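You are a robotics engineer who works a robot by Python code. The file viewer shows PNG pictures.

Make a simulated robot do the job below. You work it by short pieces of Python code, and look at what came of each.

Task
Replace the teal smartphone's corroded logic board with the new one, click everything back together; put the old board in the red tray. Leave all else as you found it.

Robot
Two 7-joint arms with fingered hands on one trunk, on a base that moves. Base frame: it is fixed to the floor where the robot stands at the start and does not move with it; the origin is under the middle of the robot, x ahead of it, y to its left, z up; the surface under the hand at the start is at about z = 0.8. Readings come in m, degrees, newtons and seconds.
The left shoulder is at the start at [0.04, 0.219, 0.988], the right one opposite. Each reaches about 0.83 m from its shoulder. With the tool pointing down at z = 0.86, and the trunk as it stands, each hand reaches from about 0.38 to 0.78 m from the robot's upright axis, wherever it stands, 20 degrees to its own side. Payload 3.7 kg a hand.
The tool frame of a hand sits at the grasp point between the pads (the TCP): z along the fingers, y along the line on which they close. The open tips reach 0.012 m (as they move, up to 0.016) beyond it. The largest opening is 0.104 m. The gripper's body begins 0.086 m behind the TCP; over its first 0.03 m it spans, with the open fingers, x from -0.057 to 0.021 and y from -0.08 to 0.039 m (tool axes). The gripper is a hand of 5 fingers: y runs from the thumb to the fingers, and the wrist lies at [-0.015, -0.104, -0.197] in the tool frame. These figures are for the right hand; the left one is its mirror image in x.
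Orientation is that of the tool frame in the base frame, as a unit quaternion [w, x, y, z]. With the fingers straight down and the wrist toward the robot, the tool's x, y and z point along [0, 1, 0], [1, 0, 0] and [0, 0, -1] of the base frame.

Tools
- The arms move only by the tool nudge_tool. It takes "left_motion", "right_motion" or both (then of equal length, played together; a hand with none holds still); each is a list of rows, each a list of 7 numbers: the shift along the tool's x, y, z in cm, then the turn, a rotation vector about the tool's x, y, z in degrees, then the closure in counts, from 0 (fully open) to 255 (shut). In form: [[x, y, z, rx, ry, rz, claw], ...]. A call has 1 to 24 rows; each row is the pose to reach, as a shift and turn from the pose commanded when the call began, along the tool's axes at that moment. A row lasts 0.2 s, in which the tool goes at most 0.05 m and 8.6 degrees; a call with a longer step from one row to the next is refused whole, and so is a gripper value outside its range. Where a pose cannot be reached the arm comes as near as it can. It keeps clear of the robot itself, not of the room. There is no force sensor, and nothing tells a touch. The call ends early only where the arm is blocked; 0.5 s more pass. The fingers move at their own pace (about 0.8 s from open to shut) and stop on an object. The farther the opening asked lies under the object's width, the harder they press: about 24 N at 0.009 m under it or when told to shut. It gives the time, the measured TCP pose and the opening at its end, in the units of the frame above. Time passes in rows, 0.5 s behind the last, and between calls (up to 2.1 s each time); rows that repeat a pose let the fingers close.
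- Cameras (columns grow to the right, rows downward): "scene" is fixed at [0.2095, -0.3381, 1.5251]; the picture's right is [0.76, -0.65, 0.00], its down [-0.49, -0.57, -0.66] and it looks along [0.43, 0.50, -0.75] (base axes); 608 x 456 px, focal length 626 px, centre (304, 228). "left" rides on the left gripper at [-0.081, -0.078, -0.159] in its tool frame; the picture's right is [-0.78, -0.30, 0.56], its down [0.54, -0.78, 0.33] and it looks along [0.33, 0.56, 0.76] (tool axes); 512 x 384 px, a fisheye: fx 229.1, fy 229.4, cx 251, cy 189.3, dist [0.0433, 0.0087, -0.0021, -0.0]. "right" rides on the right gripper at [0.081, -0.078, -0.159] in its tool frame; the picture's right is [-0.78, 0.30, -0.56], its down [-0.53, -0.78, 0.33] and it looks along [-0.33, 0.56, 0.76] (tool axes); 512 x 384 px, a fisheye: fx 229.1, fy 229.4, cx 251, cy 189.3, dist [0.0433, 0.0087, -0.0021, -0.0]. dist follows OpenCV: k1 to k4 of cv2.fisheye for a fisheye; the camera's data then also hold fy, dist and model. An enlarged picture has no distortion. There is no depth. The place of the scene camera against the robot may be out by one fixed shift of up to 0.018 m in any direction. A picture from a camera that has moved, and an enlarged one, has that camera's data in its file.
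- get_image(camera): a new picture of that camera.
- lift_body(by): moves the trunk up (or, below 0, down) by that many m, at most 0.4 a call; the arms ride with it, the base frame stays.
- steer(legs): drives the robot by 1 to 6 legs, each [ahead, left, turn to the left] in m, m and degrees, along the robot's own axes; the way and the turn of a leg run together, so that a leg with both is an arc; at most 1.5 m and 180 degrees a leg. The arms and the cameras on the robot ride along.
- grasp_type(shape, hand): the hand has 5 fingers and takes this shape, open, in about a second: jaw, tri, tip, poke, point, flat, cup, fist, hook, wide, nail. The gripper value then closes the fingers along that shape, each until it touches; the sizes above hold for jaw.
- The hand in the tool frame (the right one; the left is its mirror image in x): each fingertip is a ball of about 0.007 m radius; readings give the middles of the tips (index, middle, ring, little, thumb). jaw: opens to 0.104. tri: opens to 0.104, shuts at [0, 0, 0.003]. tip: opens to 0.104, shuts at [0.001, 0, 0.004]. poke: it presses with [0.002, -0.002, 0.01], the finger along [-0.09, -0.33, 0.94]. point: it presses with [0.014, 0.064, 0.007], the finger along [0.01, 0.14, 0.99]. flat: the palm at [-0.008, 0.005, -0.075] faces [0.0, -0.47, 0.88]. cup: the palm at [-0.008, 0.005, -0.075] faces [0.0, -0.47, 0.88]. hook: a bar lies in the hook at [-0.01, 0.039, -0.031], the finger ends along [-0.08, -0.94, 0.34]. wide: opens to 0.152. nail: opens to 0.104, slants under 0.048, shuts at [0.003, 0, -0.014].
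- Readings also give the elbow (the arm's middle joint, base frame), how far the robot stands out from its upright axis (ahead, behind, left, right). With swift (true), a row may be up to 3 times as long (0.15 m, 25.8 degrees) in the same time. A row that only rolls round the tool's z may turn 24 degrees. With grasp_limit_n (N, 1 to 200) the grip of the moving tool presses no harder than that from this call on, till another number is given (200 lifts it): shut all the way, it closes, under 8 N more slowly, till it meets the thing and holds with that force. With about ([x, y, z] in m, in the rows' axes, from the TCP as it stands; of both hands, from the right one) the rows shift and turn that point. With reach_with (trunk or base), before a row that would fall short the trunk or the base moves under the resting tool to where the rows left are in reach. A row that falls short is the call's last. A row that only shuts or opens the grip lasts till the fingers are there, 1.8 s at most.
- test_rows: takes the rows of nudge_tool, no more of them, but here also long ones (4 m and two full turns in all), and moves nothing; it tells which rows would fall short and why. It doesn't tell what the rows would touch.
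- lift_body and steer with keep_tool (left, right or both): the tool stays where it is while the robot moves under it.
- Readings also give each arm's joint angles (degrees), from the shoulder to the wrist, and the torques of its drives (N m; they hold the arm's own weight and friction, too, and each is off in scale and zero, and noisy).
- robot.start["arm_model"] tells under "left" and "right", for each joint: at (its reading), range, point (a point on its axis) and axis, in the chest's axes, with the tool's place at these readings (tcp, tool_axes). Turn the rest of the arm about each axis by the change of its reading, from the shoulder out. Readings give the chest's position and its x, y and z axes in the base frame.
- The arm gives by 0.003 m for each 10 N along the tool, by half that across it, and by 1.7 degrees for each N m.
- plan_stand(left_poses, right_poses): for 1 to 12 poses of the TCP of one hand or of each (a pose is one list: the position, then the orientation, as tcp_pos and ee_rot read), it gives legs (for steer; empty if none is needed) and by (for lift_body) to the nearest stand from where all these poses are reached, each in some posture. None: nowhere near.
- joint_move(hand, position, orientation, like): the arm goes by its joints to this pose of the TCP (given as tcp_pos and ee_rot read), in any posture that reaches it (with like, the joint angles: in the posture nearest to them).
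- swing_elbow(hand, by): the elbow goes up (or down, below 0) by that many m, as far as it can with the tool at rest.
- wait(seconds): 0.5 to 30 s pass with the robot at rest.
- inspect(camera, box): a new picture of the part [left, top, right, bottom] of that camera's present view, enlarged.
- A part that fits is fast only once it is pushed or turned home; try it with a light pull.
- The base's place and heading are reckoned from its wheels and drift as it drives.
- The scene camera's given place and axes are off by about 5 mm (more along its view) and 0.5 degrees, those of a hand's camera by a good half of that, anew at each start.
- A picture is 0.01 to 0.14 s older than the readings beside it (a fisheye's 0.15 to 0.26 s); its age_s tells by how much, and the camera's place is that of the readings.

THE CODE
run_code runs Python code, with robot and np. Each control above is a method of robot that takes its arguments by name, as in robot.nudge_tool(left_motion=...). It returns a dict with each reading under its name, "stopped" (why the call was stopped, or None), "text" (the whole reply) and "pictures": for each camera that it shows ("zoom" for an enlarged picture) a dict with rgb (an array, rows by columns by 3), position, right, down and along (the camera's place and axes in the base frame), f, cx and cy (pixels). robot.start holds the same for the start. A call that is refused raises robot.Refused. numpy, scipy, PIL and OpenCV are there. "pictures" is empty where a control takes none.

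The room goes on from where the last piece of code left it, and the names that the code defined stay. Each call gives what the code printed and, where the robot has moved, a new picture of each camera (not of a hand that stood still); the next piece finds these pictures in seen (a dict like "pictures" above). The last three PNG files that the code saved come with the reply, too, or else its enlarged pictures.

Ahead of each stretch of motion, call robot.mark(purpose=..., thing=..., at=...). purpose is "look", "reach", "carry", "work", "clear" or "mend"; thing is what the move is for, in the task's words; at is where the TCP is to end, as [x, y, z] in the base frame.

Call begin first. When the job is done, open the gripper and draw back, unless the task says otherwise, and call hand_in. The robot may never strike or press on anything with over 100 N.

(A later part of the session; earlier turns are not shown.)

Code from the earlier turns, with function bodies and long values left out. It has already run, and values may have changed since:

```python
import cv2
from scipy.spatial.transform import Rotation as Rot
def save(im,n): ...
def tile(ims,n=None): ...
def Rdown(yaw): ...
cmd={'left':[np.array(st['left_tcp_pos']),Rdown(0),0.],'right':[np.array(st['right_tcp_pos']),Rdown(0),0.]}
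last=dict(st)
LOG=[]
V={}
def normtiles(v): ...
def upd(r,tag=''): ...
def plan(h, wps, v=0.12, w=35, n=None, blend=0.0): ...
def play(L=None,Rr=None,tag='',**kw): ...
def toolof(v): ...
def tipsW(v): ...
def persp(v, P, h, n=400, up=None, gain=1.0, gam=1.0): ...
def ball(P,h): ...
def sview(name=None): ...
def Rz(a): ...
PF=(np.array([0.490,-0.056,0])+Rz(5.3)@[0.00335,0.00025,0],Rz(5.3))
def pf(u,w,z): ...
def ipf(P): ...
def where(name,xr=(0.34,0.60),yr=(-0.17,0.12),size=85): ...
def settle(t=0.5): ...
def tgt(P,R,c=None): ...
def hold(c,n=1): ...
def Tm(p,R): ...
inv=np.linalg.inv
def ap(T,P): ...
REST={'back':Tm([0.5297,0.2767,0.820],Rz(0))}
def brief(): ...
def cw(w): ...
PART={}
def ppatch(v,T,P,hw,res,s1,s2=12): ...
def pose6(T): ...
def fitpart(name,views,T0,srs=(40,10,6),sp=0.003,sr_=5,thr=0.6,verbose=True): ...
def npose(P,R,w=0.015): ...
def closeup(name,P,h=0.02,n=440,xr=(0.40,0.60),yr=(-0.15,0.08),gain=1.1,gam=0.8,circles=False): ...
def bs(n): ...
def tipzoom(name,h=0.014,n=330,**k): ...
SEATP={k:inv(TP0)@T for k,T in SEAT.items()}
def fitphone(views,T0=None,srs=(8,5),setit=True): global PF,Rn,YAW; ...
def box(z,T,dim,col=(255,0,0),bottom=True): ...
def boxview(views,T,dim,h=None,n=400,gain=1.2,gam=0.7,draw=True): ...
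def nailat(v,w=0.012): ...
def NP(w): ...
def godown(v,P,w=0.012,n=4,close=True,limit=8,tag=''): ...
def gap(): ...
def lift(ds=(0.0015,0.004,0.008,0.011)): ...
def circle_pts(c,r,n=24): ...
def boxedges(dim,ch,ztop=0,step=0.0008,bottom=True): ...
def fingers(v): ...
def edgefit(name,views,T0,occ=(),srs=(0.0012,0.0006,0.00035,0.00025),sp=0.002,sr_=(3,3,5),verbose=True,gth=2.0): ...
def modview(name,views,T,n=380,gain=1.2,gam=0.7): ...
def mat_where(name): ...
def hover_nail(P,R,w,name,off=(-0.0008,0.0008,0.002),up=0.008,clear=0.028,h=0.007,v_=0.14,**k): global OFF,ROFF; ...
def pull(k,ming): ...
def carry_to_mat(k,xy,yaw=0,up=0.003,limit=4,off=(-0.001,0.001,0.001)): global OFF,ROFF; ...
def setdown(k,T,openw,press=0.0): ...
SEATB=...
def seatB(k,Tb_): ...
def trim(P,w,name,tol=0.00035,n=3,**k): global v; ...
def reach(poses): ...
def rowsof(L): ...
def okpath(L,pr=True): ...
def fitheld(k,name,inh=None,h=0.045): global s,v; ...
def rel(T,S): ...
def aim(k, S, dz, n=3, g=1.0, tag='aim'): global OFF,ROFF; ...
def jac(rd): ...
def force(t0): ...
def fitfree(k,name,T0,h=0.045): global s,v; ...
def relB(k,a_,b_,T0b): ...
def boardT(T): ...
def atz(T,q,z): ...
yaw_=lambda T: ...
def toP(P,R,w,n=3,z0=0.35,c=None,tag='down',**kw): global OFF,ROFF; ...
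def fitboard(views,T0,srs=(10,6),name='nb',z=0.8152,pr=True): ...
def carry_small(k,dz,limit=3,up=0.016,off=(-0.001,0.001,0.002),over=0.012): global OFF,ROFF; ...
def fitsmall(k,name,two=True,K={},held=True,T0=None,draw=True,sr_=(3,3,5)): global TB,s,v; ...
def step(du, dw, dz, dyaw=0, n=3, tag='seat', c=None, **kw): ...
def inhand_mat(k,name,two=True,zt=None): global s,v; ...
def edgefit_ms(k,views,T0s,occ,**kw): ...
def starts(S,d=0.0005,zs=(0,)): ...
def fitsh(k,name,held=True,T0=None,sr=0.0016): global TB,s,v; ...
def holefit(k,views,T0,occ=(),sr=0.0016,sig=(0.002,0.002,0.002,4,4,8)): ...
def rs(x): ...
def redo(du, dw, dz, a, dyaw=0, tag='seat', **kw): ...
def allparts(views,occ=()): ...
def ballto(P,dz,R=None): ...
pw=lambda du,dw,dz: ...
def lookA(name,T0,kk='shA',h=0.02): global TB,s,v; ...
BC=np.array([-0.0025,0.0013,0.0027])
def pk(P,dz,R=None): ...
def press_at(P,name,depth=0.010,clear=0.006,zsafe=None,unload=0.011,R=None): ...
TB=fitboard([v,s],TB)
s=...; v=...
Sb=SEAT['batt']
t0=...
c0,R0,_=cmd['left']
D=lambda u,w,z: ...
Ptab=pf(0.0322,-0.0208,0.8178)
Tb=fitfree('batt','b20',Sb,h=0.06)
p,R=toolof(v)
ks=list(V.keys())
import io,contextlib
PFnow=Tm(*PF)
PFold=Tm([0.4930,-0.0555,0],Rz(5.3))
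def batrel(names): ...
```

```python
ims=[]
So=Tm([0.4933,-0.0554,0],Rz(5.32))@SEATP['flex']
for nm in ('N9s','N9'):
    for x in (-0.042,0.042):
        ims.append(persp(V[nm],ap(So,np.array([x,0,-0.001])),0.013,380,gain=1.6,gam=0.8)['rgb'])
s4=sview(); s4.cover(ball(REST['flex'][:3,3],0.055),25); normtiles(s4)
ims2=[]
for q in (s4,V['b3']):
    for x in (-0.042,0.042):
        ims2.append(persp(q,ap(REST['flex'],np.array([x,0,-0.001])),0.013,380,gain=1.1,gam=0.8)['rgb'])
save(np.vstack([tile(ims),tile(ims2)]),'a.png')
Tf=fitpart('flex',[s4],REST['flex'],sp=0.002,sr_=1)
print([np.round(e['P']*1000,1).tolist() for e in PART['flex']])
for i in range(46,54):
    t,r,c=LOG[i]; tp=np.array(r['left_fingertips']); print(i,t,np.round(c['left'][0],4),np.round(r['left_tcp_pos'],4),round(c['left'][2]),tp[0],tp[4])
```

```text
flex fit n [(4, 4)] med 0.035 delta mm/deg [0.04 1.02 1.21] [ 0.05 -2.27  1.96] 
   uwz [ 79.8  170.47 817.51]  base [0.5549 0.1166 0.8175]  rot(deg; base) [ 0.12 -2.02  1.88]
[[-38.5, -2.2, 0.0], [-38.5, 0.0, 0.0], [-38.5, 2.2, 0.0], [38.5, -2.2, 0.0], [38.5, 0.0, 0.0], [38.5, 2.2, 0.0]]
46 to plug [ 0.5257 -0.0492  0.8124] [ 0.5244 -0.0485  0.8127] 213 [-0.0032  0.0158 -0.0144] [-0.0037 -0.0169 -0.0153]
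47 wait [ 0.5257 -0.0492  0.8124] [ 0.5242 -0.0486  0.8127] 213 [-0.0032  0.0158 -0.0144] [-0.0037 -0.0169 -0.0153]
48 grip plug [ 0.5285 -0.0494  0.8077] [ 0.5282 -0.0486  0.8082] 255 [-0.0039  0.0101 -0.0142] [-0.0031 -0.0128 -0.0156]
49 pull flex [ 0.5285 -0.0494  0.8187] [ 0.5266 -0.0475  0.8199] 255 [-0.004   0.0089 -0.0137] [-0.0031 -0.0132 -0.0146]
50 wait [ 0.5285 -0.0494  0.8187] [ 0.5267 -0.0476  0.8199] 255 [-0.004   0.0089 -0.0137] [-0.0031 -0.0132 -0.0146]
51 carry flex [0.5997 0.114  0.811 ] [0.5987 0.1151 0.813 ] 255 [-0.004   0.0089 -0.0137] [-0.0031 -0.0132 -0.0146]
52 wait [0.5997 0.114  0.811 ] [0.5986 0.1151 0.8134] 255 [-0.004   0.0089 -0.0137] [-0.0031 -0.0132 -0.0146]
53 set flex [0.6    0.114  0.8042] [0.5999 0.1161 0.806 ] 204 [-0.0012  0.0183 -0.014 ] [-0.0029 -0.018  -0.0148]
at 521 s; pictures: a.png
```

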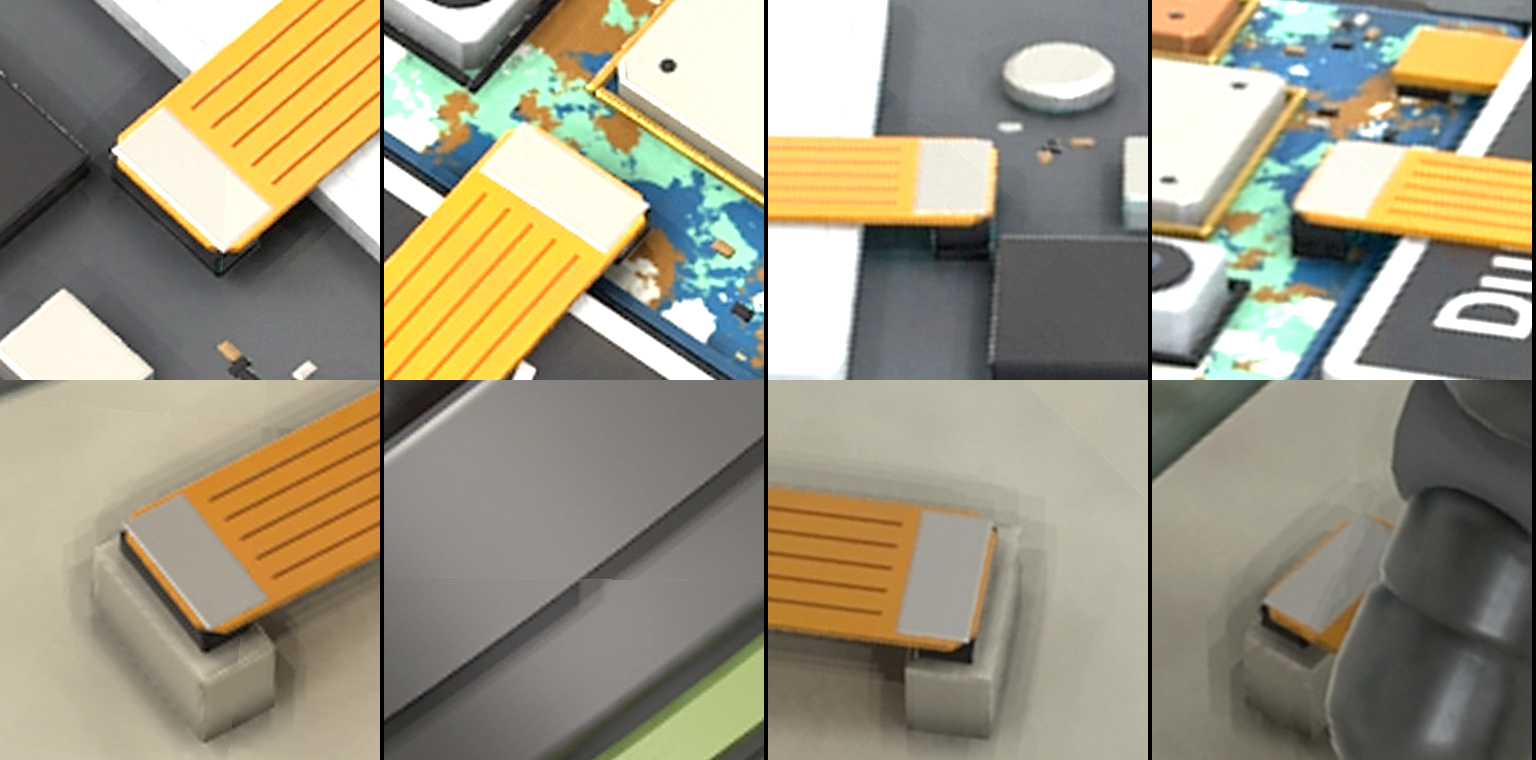

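```python
for nm in [('N1s','N1'),('N9s','N9'),('F1s','F1'),('F2s','F2'),('F3s','F3'),('F4s','F4'),('F5s','F5'),('F6s','F6'),('F7s','F7'),('F8s','F8')]:
    vs=[V[n] for n in nm]; b=io.StringIO()
    with contextlib.redirect_stdout(b): B=fitpart('flex',vs,So,sp=0.002,sr_=2)
    D=inv(So)@B
    print(nm,np.round(D[:3,3]*1000,2),np.round(np.degrees(Rot.from_matrix(D[:3,:3]).as_rotvec()),2),b.getvalue().split('delta')[0][-40:].strip())
ims=[]
for nm in ('F1s','F2s','F3s','F4s','F5s','F6s','F7s'):
    ims.append(persp(V[nm],ap(So,np.array([-0.042,0,-0.001])),0.010,215,gain=1.3,gam=0.8)['rgb'])
ims2=[]
for nm in ('F1','F2','F3','F4','F5','F6','F7'):
    ims2.append(persp(V[nm],ap(So,np.array([-0.042,0,-0.001])),0.010,215,gain=1.3,gam=0.8)['rgb'])
save(np.vstack([tile(ims),tile(ims2)]),'a.png')
```

```text
('N1s', 'N1') [-0.55 -2.29 -5.37] [-0.26  7.9  -3.32] flex fit n [(1, 2), (4, 4)] med 0.128
('N9s', 'N9') [ 0.03 -0.05  0.03] [ 0.07 -0.05 -0.03] flex fit n [(6, 6), (6, 6)] med 0.046
('F1s', 'F1') [-0.06  0.02  0.06] [-0.05 -0.01  0.06] flex fit n [(3, 3), (3, 3)] med 0.061
('F2s', 'F2') [-0.26 -1.99  3.96] [-0.48 -6.14 -3.05] flex fit n [(4, 4), (3, 3)] med 0.078
('F3s', 'F3') [-0.02 -0.02  0.04] [-0.06 -0.05  0.06] flex fit n [(3, 3), (3, 3)] med 0.097
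('F4s', 'F4') [-0.16 -0.84  3.43] [-0.29 -5.45 -1.22] flex fit n [(4, 4), (3, 3)] med 0.078
('F5s', 'F5') [-0.14  1.81 -0.75] [0.69 0.87 2.72] flex fit n [(4, 4), (3, 3)] med 0.099
('F6s', 'F6') [ 0.01 -0.03  0.17] [ 0.31  0.07 -0.13] flex fit n [(4, 5), (6, 6)] med 0.048
('F7s', 'F7') [ 0.01 -0.03 -0.1 ] [ 0.58 -0.15  0.59] flex fit n [(4, 4), (4, 4)] med 0.108
('F8s', 'F8') [-0.69  0.3   8.45] [-0.36 -1.63 -0.17] flex fit n [(5, 5), (4, 4)] med 0.028
at 521 s; pictures: a.png
```

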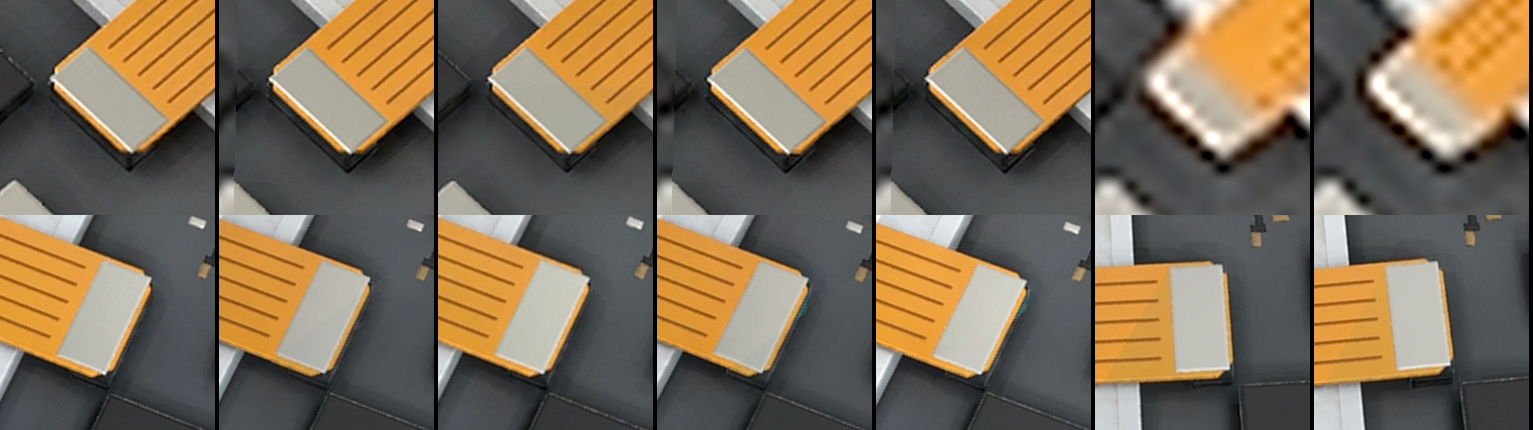

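```python
for i in range(76,150):
    t,r,c=LOG[i]; tp=np.array(r['left_fingertips'])
    if t=='wait': continue
    print(i,t,round(r['time_s'],1),np.round(ipf(c['left'][0])*1000,1),'read z',round(r['left_tcp_pos'][2]*1000,1),round(yaw_(c['left'][1])),round(c['left'][2]),'gap',round((tp[0,1]-tp[4,1])*1000,1),np.round(tp[[0,4],2]*1000,1))
print(ks[150:])
print(SEATB)
```

```text
76 to camB 175.3 [ 43.8  21.7 814.4] read z 816.2 6 229 gap 26.7 [-14.3 -14.5]
78  177.9 [ 45.7  20.1 807.4] read z 809.1 6 255 gap 20.0 [-13.6 -15.5]
79 lift 179.8 [ 45.7  20.1 818.4] read z 817.8 6 255 gap 20.0 [-13.6 -15.5]
81 carry camB 182.8 [-28.2 132.  802.7] read z 802.4 -4 255 gap 11.9 [-12.9 -14.9]
83 up 185.0 [-28.2 132.  872.7] read z 872.9 -4 221 gap 27.3 [-14.1 -15. ]
85 to flipped 187.9 [-29.5 117.1 806.3] read z 808.2 39 227 gap 27.3 [-14. -15.]
87  190.5 [-29.6 116.6 797.5] read z 799.3 39 255 gap 20.4 [-12.6 -15.3]
88 lift 191.2 [-29.6 116.6 805.5] read z 806.2 39 255 gap 21.4 [-14.1 -15.3]
89 turn over 195.0 [-46.5 226.3 813.4] read z 815.5 -5 255 gap 21.4 [-14.1 -15.3]
91 stand 197.8 [-46.5 226.3 809.2] read z 809.8 -5 211 gap 34.8 [-14.2 -15. ]
93 upright 200.9 [-37.  225.2 816.3] read z 817.2 -5 253 gap 11.2 [-12.6 -14.9]
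95 behind 202.8 [-41.  227.9 798.7] read z 797.8 -5 253 gap 10.4 [-14.  -14.5]
96 tip over 204.8 [-44.6 228.7 815.1] read z 818.3 -5 253 gap 10.4 [-14.  -14.5]
98 to CA1 208.0 [ 64.4  20.4 815.2] read z 814.4 6 224 gap 27.6 [-13.4 -14.9]
100  211.1 [ 65.8  20.9 809.6] read z 810.3 6 255 gap 23.6 [-13.5 -14.7]
101 lift 212.2 [ 65.8  20.9 819.6] read z 819.8 6 255 gap 24.2 [-13.4 -15. ]
102 carry camA 214.3 [-25.7 131.  804.1] read z 803.6 0 255 gap 24.2 [-13.4 -15. ]
104 set camA 216.6 [-25.7 131.  800.1] read z 799.5 0 216 gap 31.3 [-12.5 -14.1]
105 to SB1 220.4 [ 58.3 -20.4 814.6] read z 815.4 96 216 gap 31.0 [-13.9 -14.1]
107  223.0 [ 58.6 -21.4 807.3] read z 808.5 96 255 gap 27.0 [-14.6 -14.9]
108 lift 224.3 [ 58.6 -21.4 817.3] read z 817.4 96 255 gap 12.6 [-13.7 -15.2]
109 ease 225.1 [ 58.6 -21.4 817.3] read z 817.3 96 231 gap 24.0 [-14.  -16.1]
111 turn back 229.0 [ 50.2  -3.7 833.1] read z 834.1 6 196 gap 38.2 [-13.5 -15.2]
113 over shA 230.8 [ 51.4  -3.1 813.4] read z 813.8 4 204 gap 35.3 [-13.8 -14.7]
115  232.2 [ 50.2  -3.4 809.4] read z 811.3 4 204 gap 35.4 [-13.8 -14.6]
117 trim 233.2 [ 50.2  -3.4 807.8] read z 810.6 4 204 gap 35.4 [-13.8 -14.6]
119 trim 234.3 [ 50.2  -3.4 807.4] read z 810.1 4 204 gap 35.8 [-13.8 -15.2]
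121 grip shA 236.0 [ 50.2  -3.4 807.4] read z 808.8 4 255 gap 33.0 [-13.5 -15.3]
122 lift 236.8 [ 50.2  -3.4 812.4] read z 813.0 4 255 gap 33.0 [-13.5 -15.3]
123 carry shA 238.9 [ 10.4 127.8 803.2] read z 804.1 0 255 gap 33.0 [-13.5 -15.3]
125 set shA 241.2 [ 10.4 127.8 797.3] read z 799.6 0 194 gap 39.1 [-14.  -14.3]
126 to CC1 245.0 [ 63.7   2.1 814.2] read z 814.5 94 233 gap 25.4 [-14.9 -14.8]
128  246.5 [ 63.5   1.6 807.9] read z 809.1 94 233 gap 25.4 [-14.9 -14.8]
130 trim 247.5 [ 63.9   2.6 807.9] read z 809.2 94 233 gap 25.4 [-14.9 -14.8]
132 grip camC 249.1 [ 63.9   2.6 807.9] read z 809.0 94 255 gap 17.8 [-14.5 -14.6]
133 lift 249.9 [ 63.9   2.6 812.9] read z 814.9 94 255 gap 17.8 [-14.5 -14.6]
134 carry camC 251.7 [ 78.5 119.2 802.4] read z 802.5 90 255 gap 17.8 [-14.5 -14.6]
136 set camC 254.1 [ 78.5 119.2 798. ] read z 799.3 90 226 gap 26.3 [-12.2 -15.3]
137 to OB1 257.8 [ 63.6 -13.  814.3] read z 815.1 3 238 gap 22.2 [-13.6 -14.3]
139  259.3 [ 62.7 -14.1 808.3] read z 808.6 3 238 gap 22.2 [-13.6 -14.3]
141 grip ear 260.9 [ 62.7 -14.1 808.3] read z 809.3 3 255 gap 17.4 [-14.6 -15.7]
142 lift 262.0 [ 62.7 -14.1 818.3] read z 820.0 3 255 gap 17.1 [-14.4 -14.7]
144 carry ob 264.1 [ 43.6 -52.3 854.3] read z 856.7 3 255 gap 16.7 [-13.5 -15. ]
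146 carry ob 267.3 [ -29.  -168.5  800.3] read z 801.4 3 255 gap 16.7 [-13.5 -15. ]
148 release ob 269.1 [ -29.  -168.5  800.3] read z 800.0 3 229 gap 25.7 [-13.3 -15.5]
149 to shB 271.7 [  64.7 -105.   798.8] read z 798.3 22 229 gap 25.6 [-13.8 -15.5]
['FB1', 'FB1s', 'FB2', 'FB2s', 'FB3', 'FB3s', 'FB4s', 'S10', 'NB1', 'NB1s', 'NB2', 'NB2s', 'NB3', 'NB3s', 'NB4', 'NB4s', 'NB5', 'NB5s', 'NB6', 'NB6s', 'NB7', 'NB7s', 'NB8', 'NB8s', 'NB9', 'NB9s', 'NB10', 'NB10s', 'NB11', 'NB11s', 'NB12', 'NB12s', 'NB13', 'NB13s', 'NB14', 'NB14s', 'NB15', 'NB15s', 'NB16', 'NB16s', 'NB17', 'NB17s', 'NB18', 'NB18s', 'NB19', 'NB19s', 'NB20', 'NB20s', 'NB21', 'NB21s', 'NB22', 'NB22s', 'NB23', 'NB23s', 'NB24', 'NB24s', 'NB25', 'NB25s', 'NB26', 'NB26s', 'NB27', 'NB27s', 'NB28', 'NB28s', 'NB29', 'NB29s', 'NB30', 'NB30s', 'NB31', 'NB31s', 'NB32', 'NB32s', 'NB33', 'NB33s', 'NB34', 'NB34s', 'NB35', 'NB35s', 'NB36', 'NB36s', 'NB37', 'NB37s', 'PC1', 'PC2', 'PC3', 'PC4', 'PC4s', 'PC5', 'PC5s', 'PC6', 'PC6s', 'PA1', 'PA1s', 'PA2', 'PA2s', 'PA3', 'PA3s', 'PA4', 'PA4s', 'PA5', 'PA5s', 'PA6', 'PA6s', 'PA7', 'PA7s', 'PA8', 'PA8s', 'PA9', 'PA9s', 'PA10', 'PA10s', 'PA11', 'PA11s', 'PB1', 'PB1s', 'PB2', 'PB2s', 'PB3', 'PB3s', 'PB4', 'PB4s', 'PB5', 'PB5s', 'PB6', 'PB6s', 'PB7', 'PB7s', 'PB8', 'PB8s', 'PB9', 'PB9s', 'PB10', 'PB10s', 'PB11', 'PB11s', 'PB12', 'PB12s', 'PB13', 'PB13s', 'PB14', 'PB14s', 'PB15', 'PB15s', 'PB16', 'PB16s', 'PB17', 'PB17s', 'PB18', 'PB18s', 'PB19', 'PB19s', 'PM1', 'PM1s', 'PM2', 'PM2s', 'PM3', 'PM4', 'PM4s', 'PM5', 'PM5s', 'PM6', 'PM6s', 'PM7', 'PM7s', 'PS1', 'PS1s', 'PS2', 'PS3', 'PS3s', 'PS4', 'PS4s', 'PS5', 'PS5s', 'PS6', 'PS6s', 'PS7', 'PS7s', 'PS8', 'PS8s', 'PS9', 'PS9s', 'K1', 'K1s', 'K2', 'K2s', 'K3', 'K3s', 'K4', 'K4s', 'K5', 'K5s', 'K6', 'K6s', 'K7', 'K7s', 'K8', 'K8s', 'b0s', 'b0s2',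 'b1', 'b1s', 'b2', 'b2s', 'b2s2', 'b2p', 'b3', 'b3s', 'b4', 'b5', 'b5s', 'b7', 'b7s', 'b8', 'b8s', 'b9', 'b9s', 'b10', 'b10s', 'b11', 'b11s', 'b12', 'b12s', 'b13', 'b13s', 'b14', 'b14s', 'b15', 'b15s', 'b16', 'b16s', 'b17', 'b17s', 'b18', 'b18s', 'b19', 'b19s', 'b20', 'b20s']
{'camA': (0.01084, 0.021), 'camB': (-0.00904, 0.021), 'camC': (0.01525, 0.00013), 'shA': (-0.00113, -0.00281), 'shB': (0.00678, -0.02318)}
at 521 s; pictures: none, as the robot has not moved
```

```python
def lab(im,t): 
    im=im.copy(); cv2.putText(im,t,(5,18),cv2.FONT_HERSHEY_SIMPLEX,0.6,(255,255,0),2); return im
Pc=pf(0.052,-0.004,0.817)
r1=[lab(persp(V[n],Pc,0.038,380,gain=1.3,gam=0.8)['rgb'],n) for n in ('SB1s','SB2s','SB3s','O1s')]
r2=[lab(persp(V[n],Pc,0.038,380,gain=1.3,gam=0.8)['rgb'],n) for n in ('SB1','SB2','SB3','O1')]
save(np.vstack([tile(r1),tile(r2)]),'a.png')
r1=[lab(persp(V[n],Pc,0.038,380,gain=1.3,gam=0.8)['rgb'],n) for n in ('CB1s','CB2s','CB3s','CA2s')]
r2=[lab(persp(V[n],Pc,0.038,380,gain=1.3,gam=0.8)['rgb'],n) for n in ('CB1','CB2','CB3','CA2')]
save(np.vstack([tile(r1),tile(r2)]),'b.png')
```

```text
at 521 s; pictures: a.png, b.png
```

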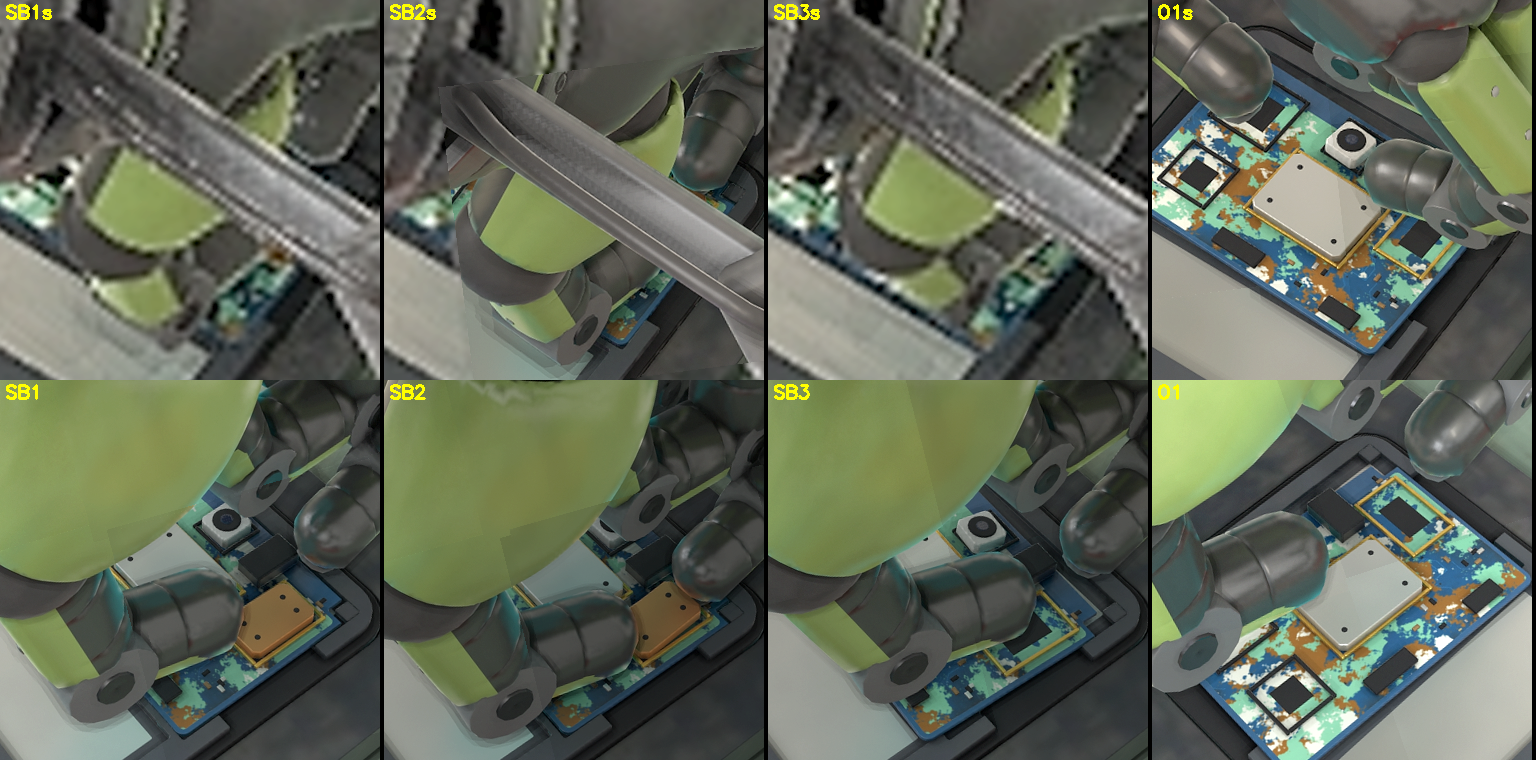

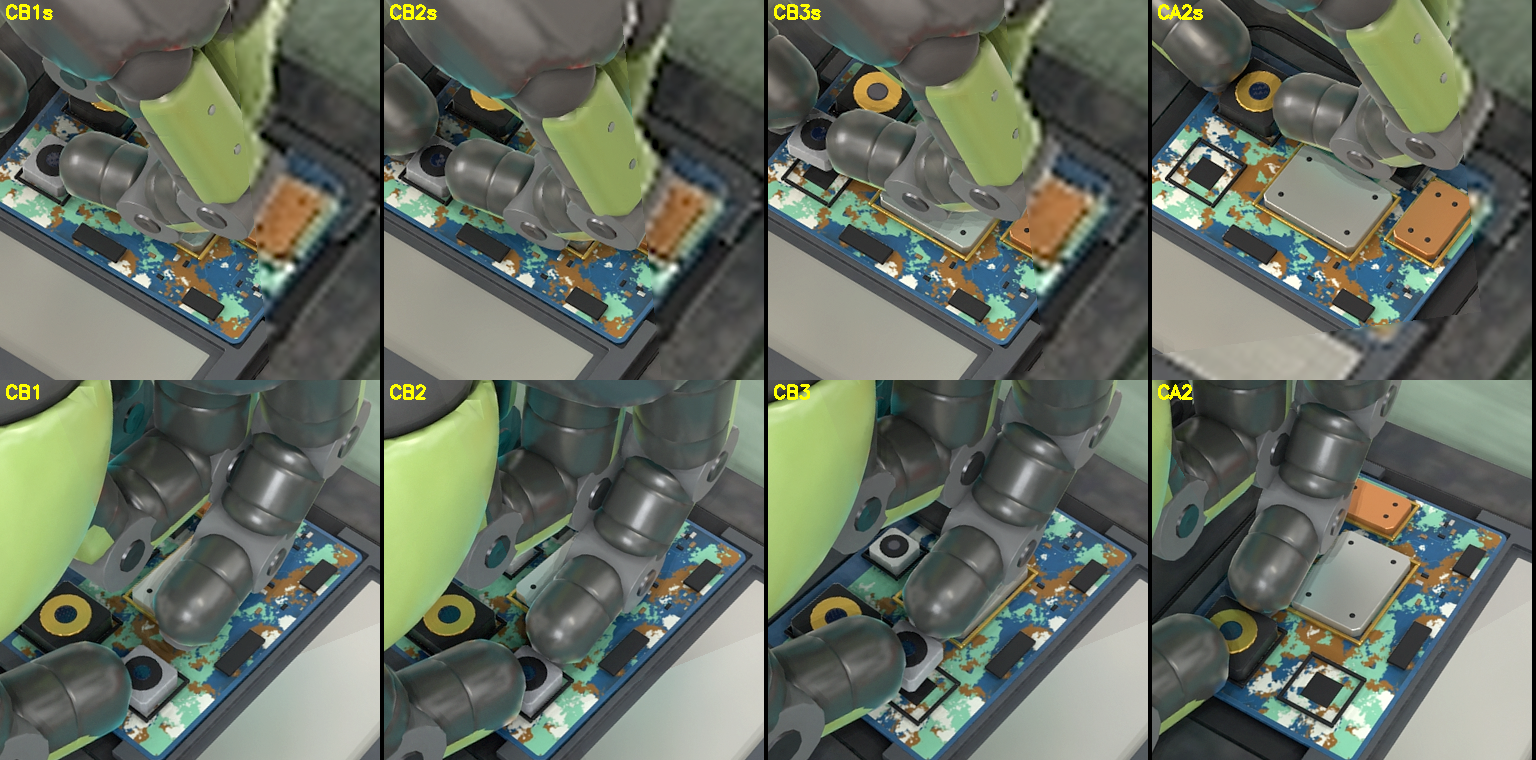

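```python
def quiet(f,*a,**k):
    b=io.StringIO()
    with contextlib.redirect_stdout(b): r=f(*a,**k)
    return r,b.getvalue()
print(len(PART['ob']))
for nm,Ph in [(('N9s',),Tm([0.4933,-0.0554,0],Rz(5.32))),(('F1s','F1'),Tm([0.4933,-0.0554,0],Rz(5.32))),(('F9s',),Tm([0.4933,-0.0554,0],Rz(5.32))),(('B12s',),PFnow),(('CB3s','CB3'),PFnow),(('SS1',),PFnow),(('SS2',),PFnow),(('CA2s','CA2'),PFnow),(('camA_ms',),PFnow),(('SB1',),PFnow),(('SB2',),PFnow)]:
    vs=[V[n] for n in nm]; T0=Ph@SEATP['board']
    B,t=quiet(fitboard,vs,T0,srs=(16,8,5),name='ob'); D=inv(T0)@B
    out='%s board %s %.2f %s'%(nm,np.round(D[:2,3]*1000,2),np.degrees(np.arctan2(D[1,0],D[0,0])),t[-50:].strip())
    for kk in('shA','shB'):
        S_=seatB(kk,boardT(B))
        try:
            T_,t=quiet(holefit,kk,vs,S_,sig=(0.002,0.002,0.0002,0.3,0.3,8)); D=inv(S_)@T_; out+='\n     %s %s %.2f  %s'%(kk,np.round(D[:3,3]*1000,2),np.degrees(np.arctan2(D[1,0],D[0,0])),t.strip()[:70].replace('\n',' '))
        except Exception as e: out+=' '+kk+' err'
    print(out)
```

```text
18
('N9s',) board [-0.   -0.15] -0.03 rd [50.51  5.23] 5.29 [(16, [0.0, 0.0])] med 0.03
     shA [-0.04 -0.02  0.01] 0.07  shA holes [0, 0, 0, 0] [0.01 0.03 0.02 0.02]
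     shB [0.06 0.14 0.01] -0.79  shB holes [0, 0, 0, 0] [0.02 0.03 0.02 0.01]
('F1s', 'F1') board [0. 0.] 0.00 board: too few 1
     shA [0. 0. 0.] 0.00  holes: too few
     shB [ 0. -0.  0.] 0.00  holes: too few
('F9s',) board [ 0.26 -0.19] -0.07 d [50.78  5.19] 5.25 [(17, [-0.0, 0.0])] med 0.01
     shA [-0.03 -0.02  0.03] 0.13  shA holes [0, 0, 0, 0] [0.02 0.02 0.03 0.01]
     shB [0.05 0.07 0.02] -1.57  shB holes [0, 0, 0, 0] [0.02 0.02 0.02 0.02]
('B12s',) board [0.21 0.05] 0.17 d [50.39  0.15] 6.23 [(7, [-0.0, 0.02])] med 0.29
     shA [ 0. -0.  0.] 0.00  holes: too few
     shB [0. 0. 0.] 0.00  holes: too few
('CB3s', 'CB3') board [-0.28  0.04] -0.06 [(13, [-0.02, -0.1]), (13, [0.03, 0.1])] med 0.11
     shA [0. 0. 0.] 0.00  holes: too few
     shB [-0.  0.  0.] 0.00  holes: too few
('SS1',) board [-0.28  0.1 ] -0.06 oard [49.9  0.2] 6.0 [(18, [0.0, -0.0])] med 0.01
     shA [ 0.2  -0.15  0.04] 0.22  shA holes [0, 0, 0, 0] [0.02 0.03 0.05 0.01]
     shB [-0.02  0.18  0.01] 0.80  shB holes [0, 0, 0, 0] [0.03 0.03 0.03 0.03]
('SS2',) board [-0.3   0.09] -0.07 ard [49.88  0.19] 6.0 [(18, [0.0, 0.0])] med 0.01
     shA [ 0.22 -0.15  0.02] 0.14  shA holes [0, 0, 0, 0] [0.02 0.04 0.01 0.02]
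     shB [-0.02  0.18 -0.  ] 0.79  shB holes [0, 0, 0, 0] [0.02 0.02 0.01 0.01]
('CA2s', 'CA2') board [-0.29  0.06] 0.02 (17, [0.02, -0.08]), (17, [-0.01, 0.1])] med 0.09
     shA [ 0.21 -0.08  0.1 ] 0.22  shA holes [0, 0, 0, 0, 1, 1, 1, 1] [0.02 0.04 0.03 0.02 0.03 0.01 0.02
     shB [-0.05  0.23  0.09] 0.70  shB holes [0, 0, 0, 0, 1, 1] [0.02 0.03 0.01 0.03 0.01 0.01]
('camA_ms',) board [-0.27  0.06] 0.19 d [49.91  0.16] 6.25 [(7, [0.06, 0.04])] med 0.22
     shA [0. 0. 0.] 0.00  holes: too few
     shB [0. 0. 0.] 0.00  holes: too few
('SB1',) board [0. 0.] 0.00 board: too few 2
     shA [0.05 0.04 0.04] 0.27  shA holes [0, 0] [0.02 0.02]
     shB [-0.23  0.2  -0.01] 0.01  shB holes [0, 0, 0, 0] [0.06 0.08 0.01 0.02]
('SB2',) board [0. 0.] 0.00 board: too few 0
     shA [0. 0. 0.] 0.00  holes: too few
     shB [0.56 0.11 0.  ] 3.25  shB holes [0, 0] [0. 0.]
at 521 s; pictures: none, as the robot has not moved
```

```python
Pf=ap(REST['flex'],np.array([-0.0415,0,-0.0015])); Rf=Rdown(-90)
robot.mark(purpose='reach',thing='flex cable',at=[float(x) for x in npose(Pf,Rf,0.012)])
OFF=np.array([-0.0010,0.0012,0.0020]); ROFF=np.array([0.15,0.05,-0.1])
c0,R0,_=cmd['left']; L0=[(c0+[0,0,0.005],R0,0),(c0+[0,0,0.012],R0,0)]
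cm=cmd['left']; cmd['left']=list(L0[-1])
L=L0+plan('left',[(c0+[0,0.005,0.035],None,None),tgt(npose(Pf+[0,0,0.03],Rf,0.012),Rf,0)],v=0.16,blend=0.2); cmd['left']=cm
if okpath(L):
    play(L,None,'to flex')
    r=robot.grasp_type(shape='nail',hand='left'); upd(r,'nail'); cmd['left'][2]=0
    v=where('f1',(0.42,0.64),(0.0,0.24))
    s=sview('f1s'); s.cover(ball(REST['flex'][:3,3],0.06),50); s.cover(ball(pf(0.015,0,0.817),0.07),50); normtiles(s)
    Tf=fitpart('flex',[s,v],REST['flex'],sp=0.002,sr_=1)
    Tb=fitpart('batt',[s],Sb,sp=0.001,sr_=1); rel(Tb,Sb)
    TB=fitboard([s],TB); A_=allparts([s])
    save(boxview([s,v],Tf,(0.088,0.012,0.0024),h=0.055,n=700),'a.png')
    save(persp(s,pf(0.015,0,0.817),0.065,900,gain=1.2,gam=0.8)['rgb'],'b.png')
```

```text
11 every row is in reach left fingertips at the last pose, as now bent (base frame): [[0.514, 0.118, 0.835], [0.526, 0.119, 0.884], [
left t 524.0 tcp [0.5179 0.1163 0.8359] err mm [-0.2  1.9  0.1] rot err [ 0.15 -0.06  0.13] w 0.0001 stopped None
loc left {'mat': (63, [-0.01, 0.0]), 'holder': (14, [0.0, -0.35]), 'table': (33, [0.02, 0.0])} med 0.123
f1 tool [0.517  0.1154 0.8374] phone frame mm [ 41.99 173.25 837.44] true-cmd mm [-1.02  0.94  1.67] deg [ 0.21 -0.15  0.02] true-read [-0.56 -0.92  1.34]
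flex fit n [(6, 6), (3, 3)] med 0.074 delta mm/deg [ 0.25 -0.22 -0.64] [-0.03 -0.49 -0.71] 
   uwz [ 79.87 169.21 815.65]  base [0.5551 0.1154 0.8157]  rot(deg; base) [ 0.03 -0.24 -0.78]
batt fit n [(13, 13)] med 0.003 delta mm/deg [ 0.51 -0.6  -0.01] [ 0.   -0.   -0.15] 
   uwz [ -9.49  -0.3  818.39]  base [ 0.4842 -0.0626  0.8184]  rot(deg; base) [ 0.   -0.    5.91]
  to seat: mm [ 0.51 -0.6  -0.01] deg [ 0.   -0.   -0.15]
board [49.86 -0.27] 6.45 [(11, [-0.0, -0.01])] med 0.09
shA  to seat: mm [-0.49 -0.63  0.86] deg [-0.05 -0.48 -0.35]
shB  to seat: mm [ 0.18  0.01 -0.05] deg [-0.56 -0.52  0.84]
camA  to seat: mm [-0.19 -0.24 -0.3 ] deg [-1.07  1.16  0.94]
camB  to seat: mm [-0.31  0.2   0.17] deg [ 0.62 -0.79 -0.77]
camC  to seat: mm [-0.01 -0.17 -0.16] deg [ 0.02  0.31 -2.02]
at 525 s; pictures: scene, left, a.png, b.png
```

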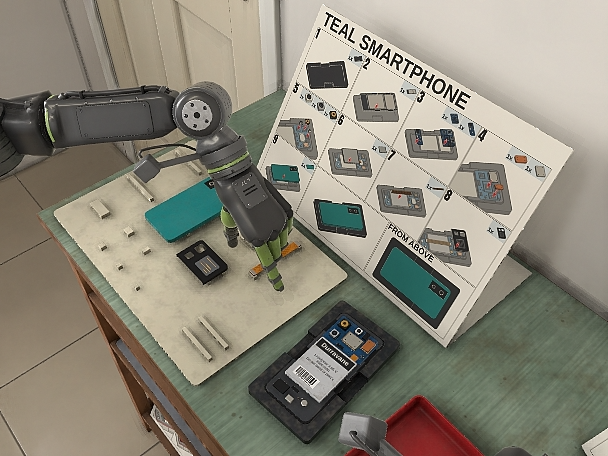

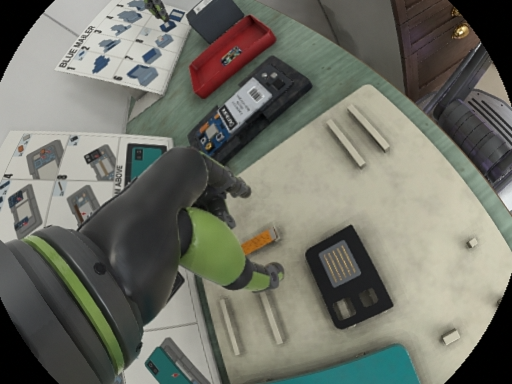

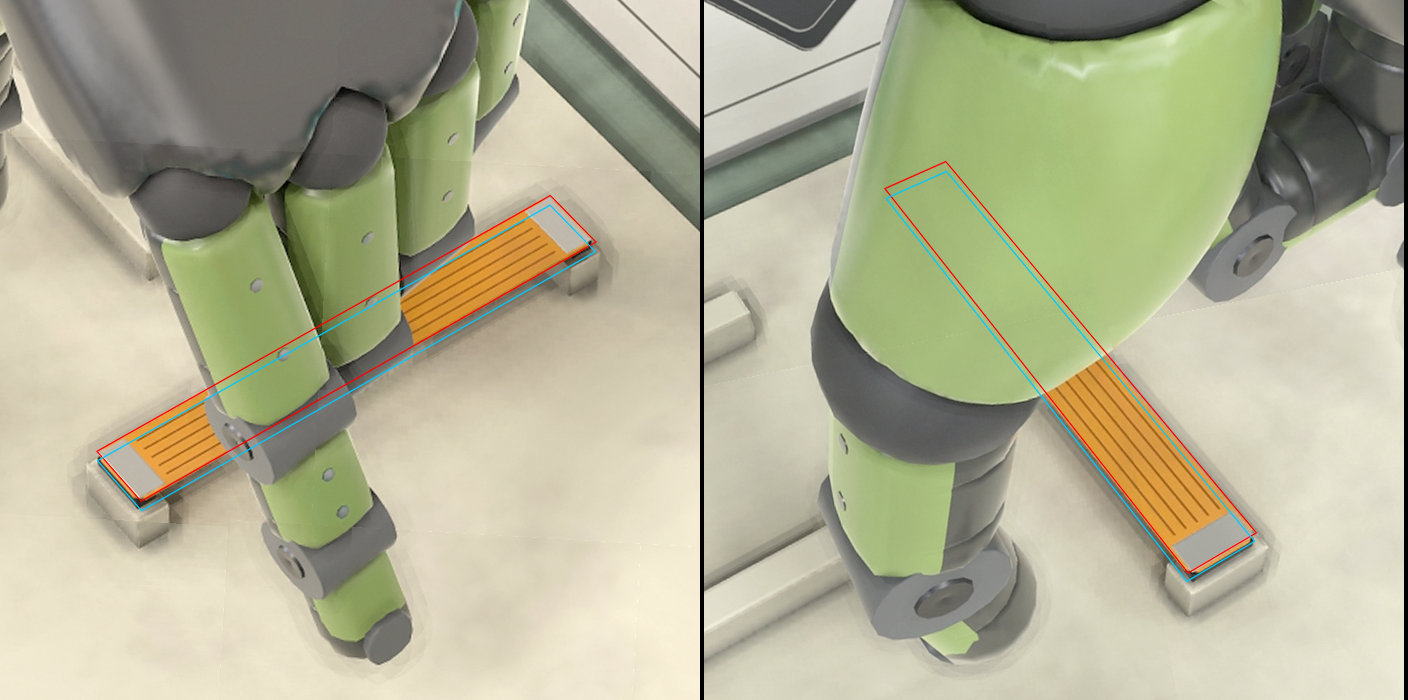

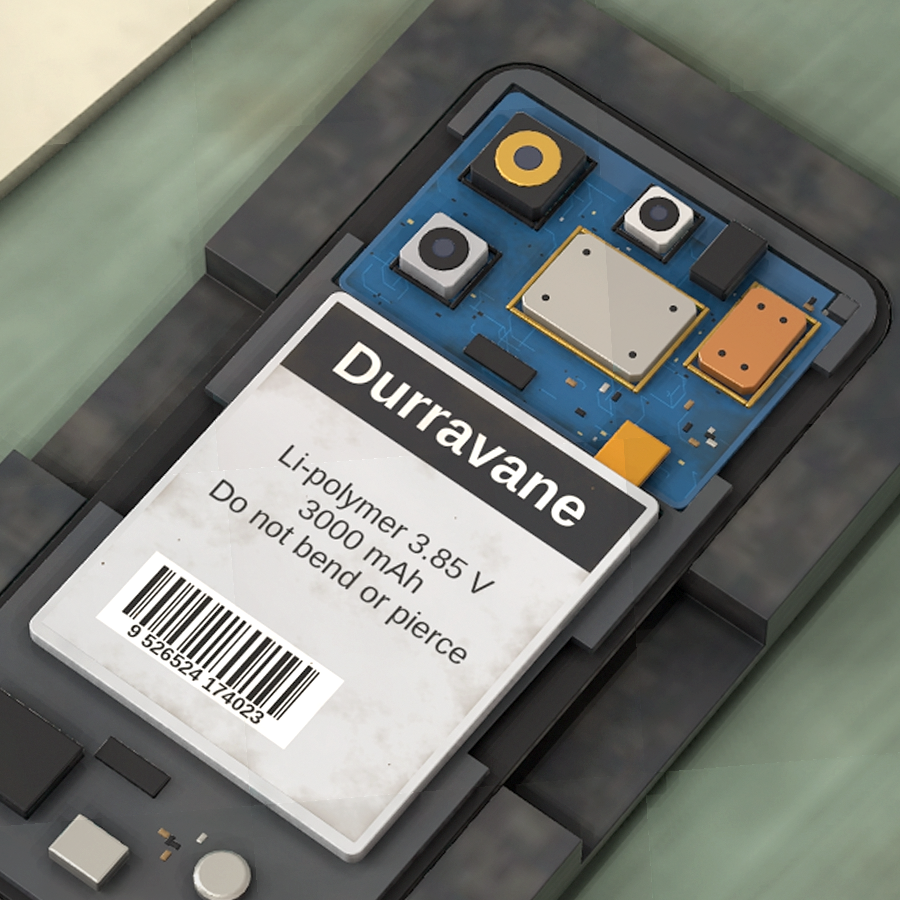

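```python
REST['flex']=Tm([Tf[0,3],Tf[1,3],0.8156],Rz(yaw_(Tf))); Pf=ap(REST['flex'],np.array([-0.0413,0,-0.0013])); Rf=Rdown(-90+yaw_(Tf)); w=0.020
OFF=v.off.copy(); ROFF=v.roff.copy()
L=[tgt(npose(Pf+[0,0,z],Rf,0.012),Rf,cw(w)) for z in (0.028,0.024,0.018,0.012,0.008,0.007)]
play(L,None,'to flex'); settle(); brief()
v=where('f2',(0.42,0.64),(0.0,0.24)); print('nail err',np.round((nailat(v,0.012)-Pf)*1000,2))
s=sview('f2s'); s.cover(ball(REST['flex'][:3,3],0.06),50); normtiles(s)
Tf=fitpart('flex',[s,v],REST['flex'],sp=0.002,sr_=1); print(np.round(ap(inv(Tf),tipsW(v)[[0,4]])*1000,2))
save(tile([persp(q,Pf,0.025,700)['rgb'] for q in (s,v)]),'a.png')
```

```text
left t 526.6 tcp [0.518  0.1168 0.8133] err mm [-0.5  1.9  0.9] rot err [-0.13  0.08 -0.11] w 0.0255 stopped None
  z 0.8141 cmd 0.8124 idx [-0.0036  0.0171 -0.0146] th [-0.0019 -0.0186 -0.0144] tq [15.87 -0.27  8.65  0.83  0.67  0.51 -0.07]
loc left {'mat': (59, [0.01, 0.06]), 'holder': (12, [-0.04, -0.38]), 'table': (42, [0.01, 0.0])} med 0.188
f2 tool [0.5177 0.1155 0.8142] phone frame mm [ 42.62 173.27 814.19] true-cmd mm [-0.88  0.52  1.76] deg [-0.03 -0.01 -0.06] true-read [0.37 0.37 0.09]
nail err [ 0.16 -0.38  7.1 ]
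flex fit n [(5, 5), (3, 3)] med 0.025 delta mm/deg [ 0.12  0.07 -0.06] [ 0.12 -0.14  0.07] 
   uwz [ 80.   169.27 815.54]  base [0.5553 0.1154 0.8155]  rot(deg; base) [ 0.12 -0.14 -0.71]
[[-41.17 -17.44  13.47]
 [-39.38  18.26  13.03]]
at 527 s; pictures: scene, left, a.png
```

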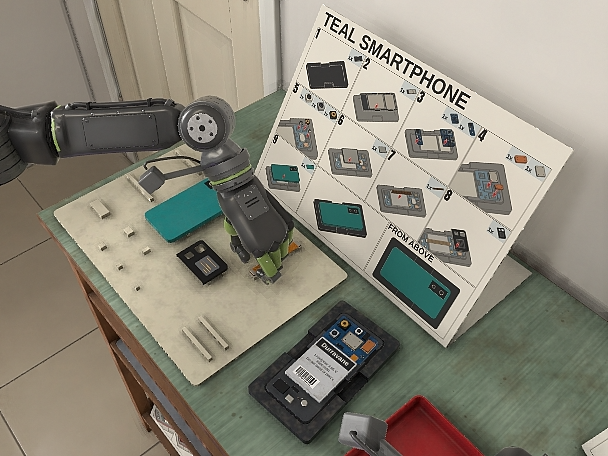

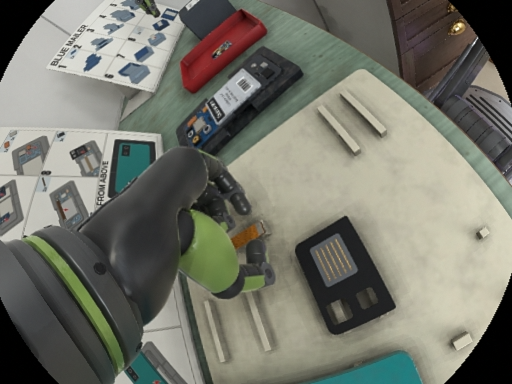

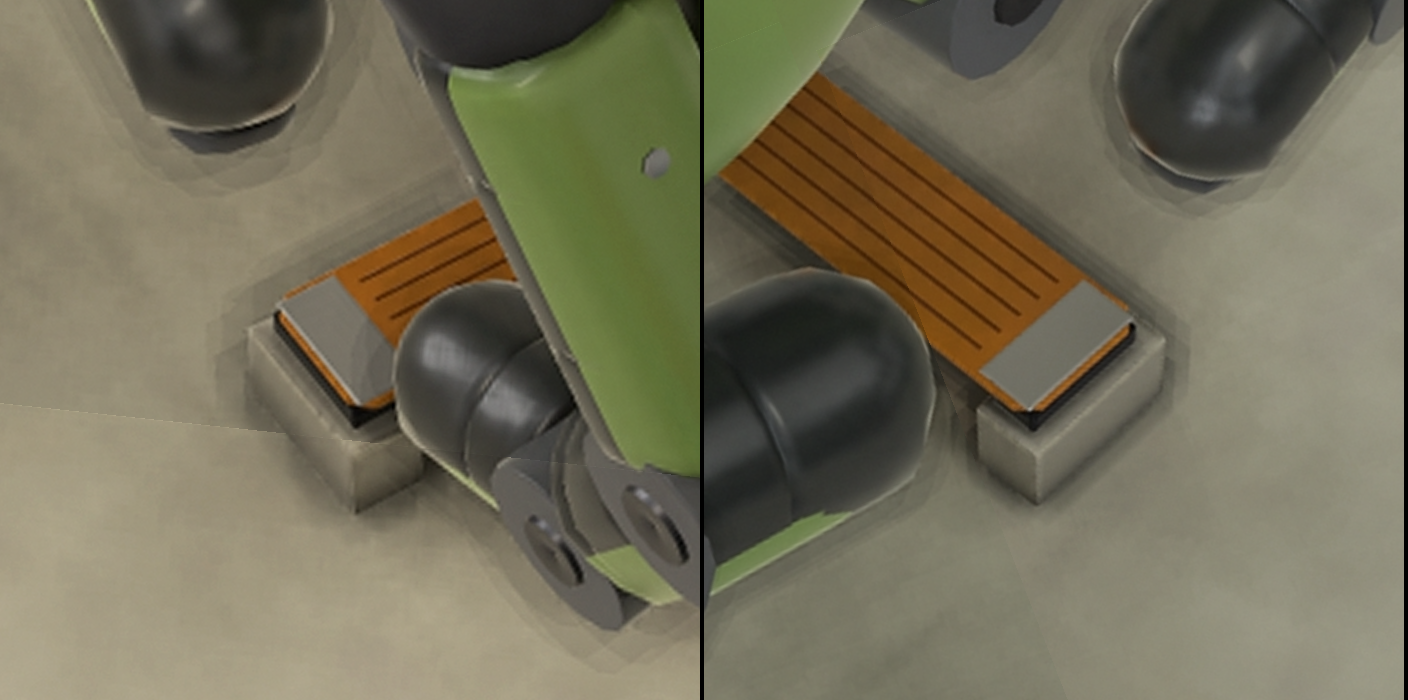

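```python
c0,R0,cc=cmd['left']; d=np.array([-0.0001,0.0,-0.0075])
L=plan('left',[(c0+d,None,None)],n=4); play(L,None,'down'); settle()
v=where('f3',(0.42,0.64),(0.0,0.24)); e=(nailat(v,0.012)-Pf)*1000; print('nail err',np.round(e,2))
if -1.3<e[2]<0.7:
    play(hold(255),None,'grip flex',grasp_limit_n=5); brief(); print(gap())
    v=where('f4',(0.42,0.64),(0.0,0.24))
s=sview('f4s'); s.cover(ball(REST['flex'][:3,3],0.06),50); normtiles(s)
Tf=fitpart('flex',[s,v],REST['flex'],sp=0.002,sr_=2); print(np.round(ap(inv(Tf),tipsW(v)[[0,4]])*1000,2))
save(np.vstack([tile([persp(q,Pf,0.025,600)['rgb'] for q in (s,v)]),boxview([s,v],Tf,(0.088,0.012,0.0024),h=0.055,n=600)]),'a.png')
```

```text
left t 528.2 tcp [0.5185 0.117  0.8064] err mm [0.1 2.1 1.5] rot err [-0.13  0.08 -0.11] w 0.0209 stopped None
loc left {'mat': (57, [-0.0, 0.04]), 'holder': (12, [-0.06, -0.44]), 'table': (45, [0.0, -0.0])} med 0.161
f3 tool [0.5173 0.1155 0.8074] phone frame mm [ 42.21 173.35 807.45] true-cmd mm [-1.19  0.56  2.52] deg [-0.02 -0.   -0.06] true-read [-1.25 -1.39  0.85]
nail err [-0.25 -0.34  0.36]
left t 530.0 tcp [0.5186 0.1169 0.8066] err mm [0.2 2.  1.7] rot err [-0.13  0.08 -0.11] w 0.0041 stopped None
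  z 0.8066 cmd 0.8049 idx [-0.0043  0.0065 -0.0142] th [-0.0022 -0.0113 -0.0158] tq [15.43  1.27  8.28  0.78  0.72  0.51  0.  ]
0.0178
loc left {'mat': (62, [-0.03, 0.03]), 'holder': (13, [-0.09, -0.39]), 'table': (45, [0.01, 0.0])} med 0.162
f4 tool [0.5173 0.1155 0.8075] phone frame mm [ 42.29 173.36 807.51] true-cmd mm [-1.12  0.57  2.58] deg [-0.02 -0.02 -0.06] true-read [-1.27 -1.38  0.91]
flex fit n [(3, 3), (0, 0)] med 0.027 delta mm/deg [ 0.5  -1.67 -0.82] [ 0.48  0.53 -2.03] 
   uwz [ 80.17 167.5  814.78]  base [0.5556 0.1137 0.8148]  rot(deg; base) [ 0.48  0.53 -2.81]
[[-42.44  -6.58   6.62]
 [-40.95  11.3    8.01]]
at 530 s; pictures: scene, left, a.png
```

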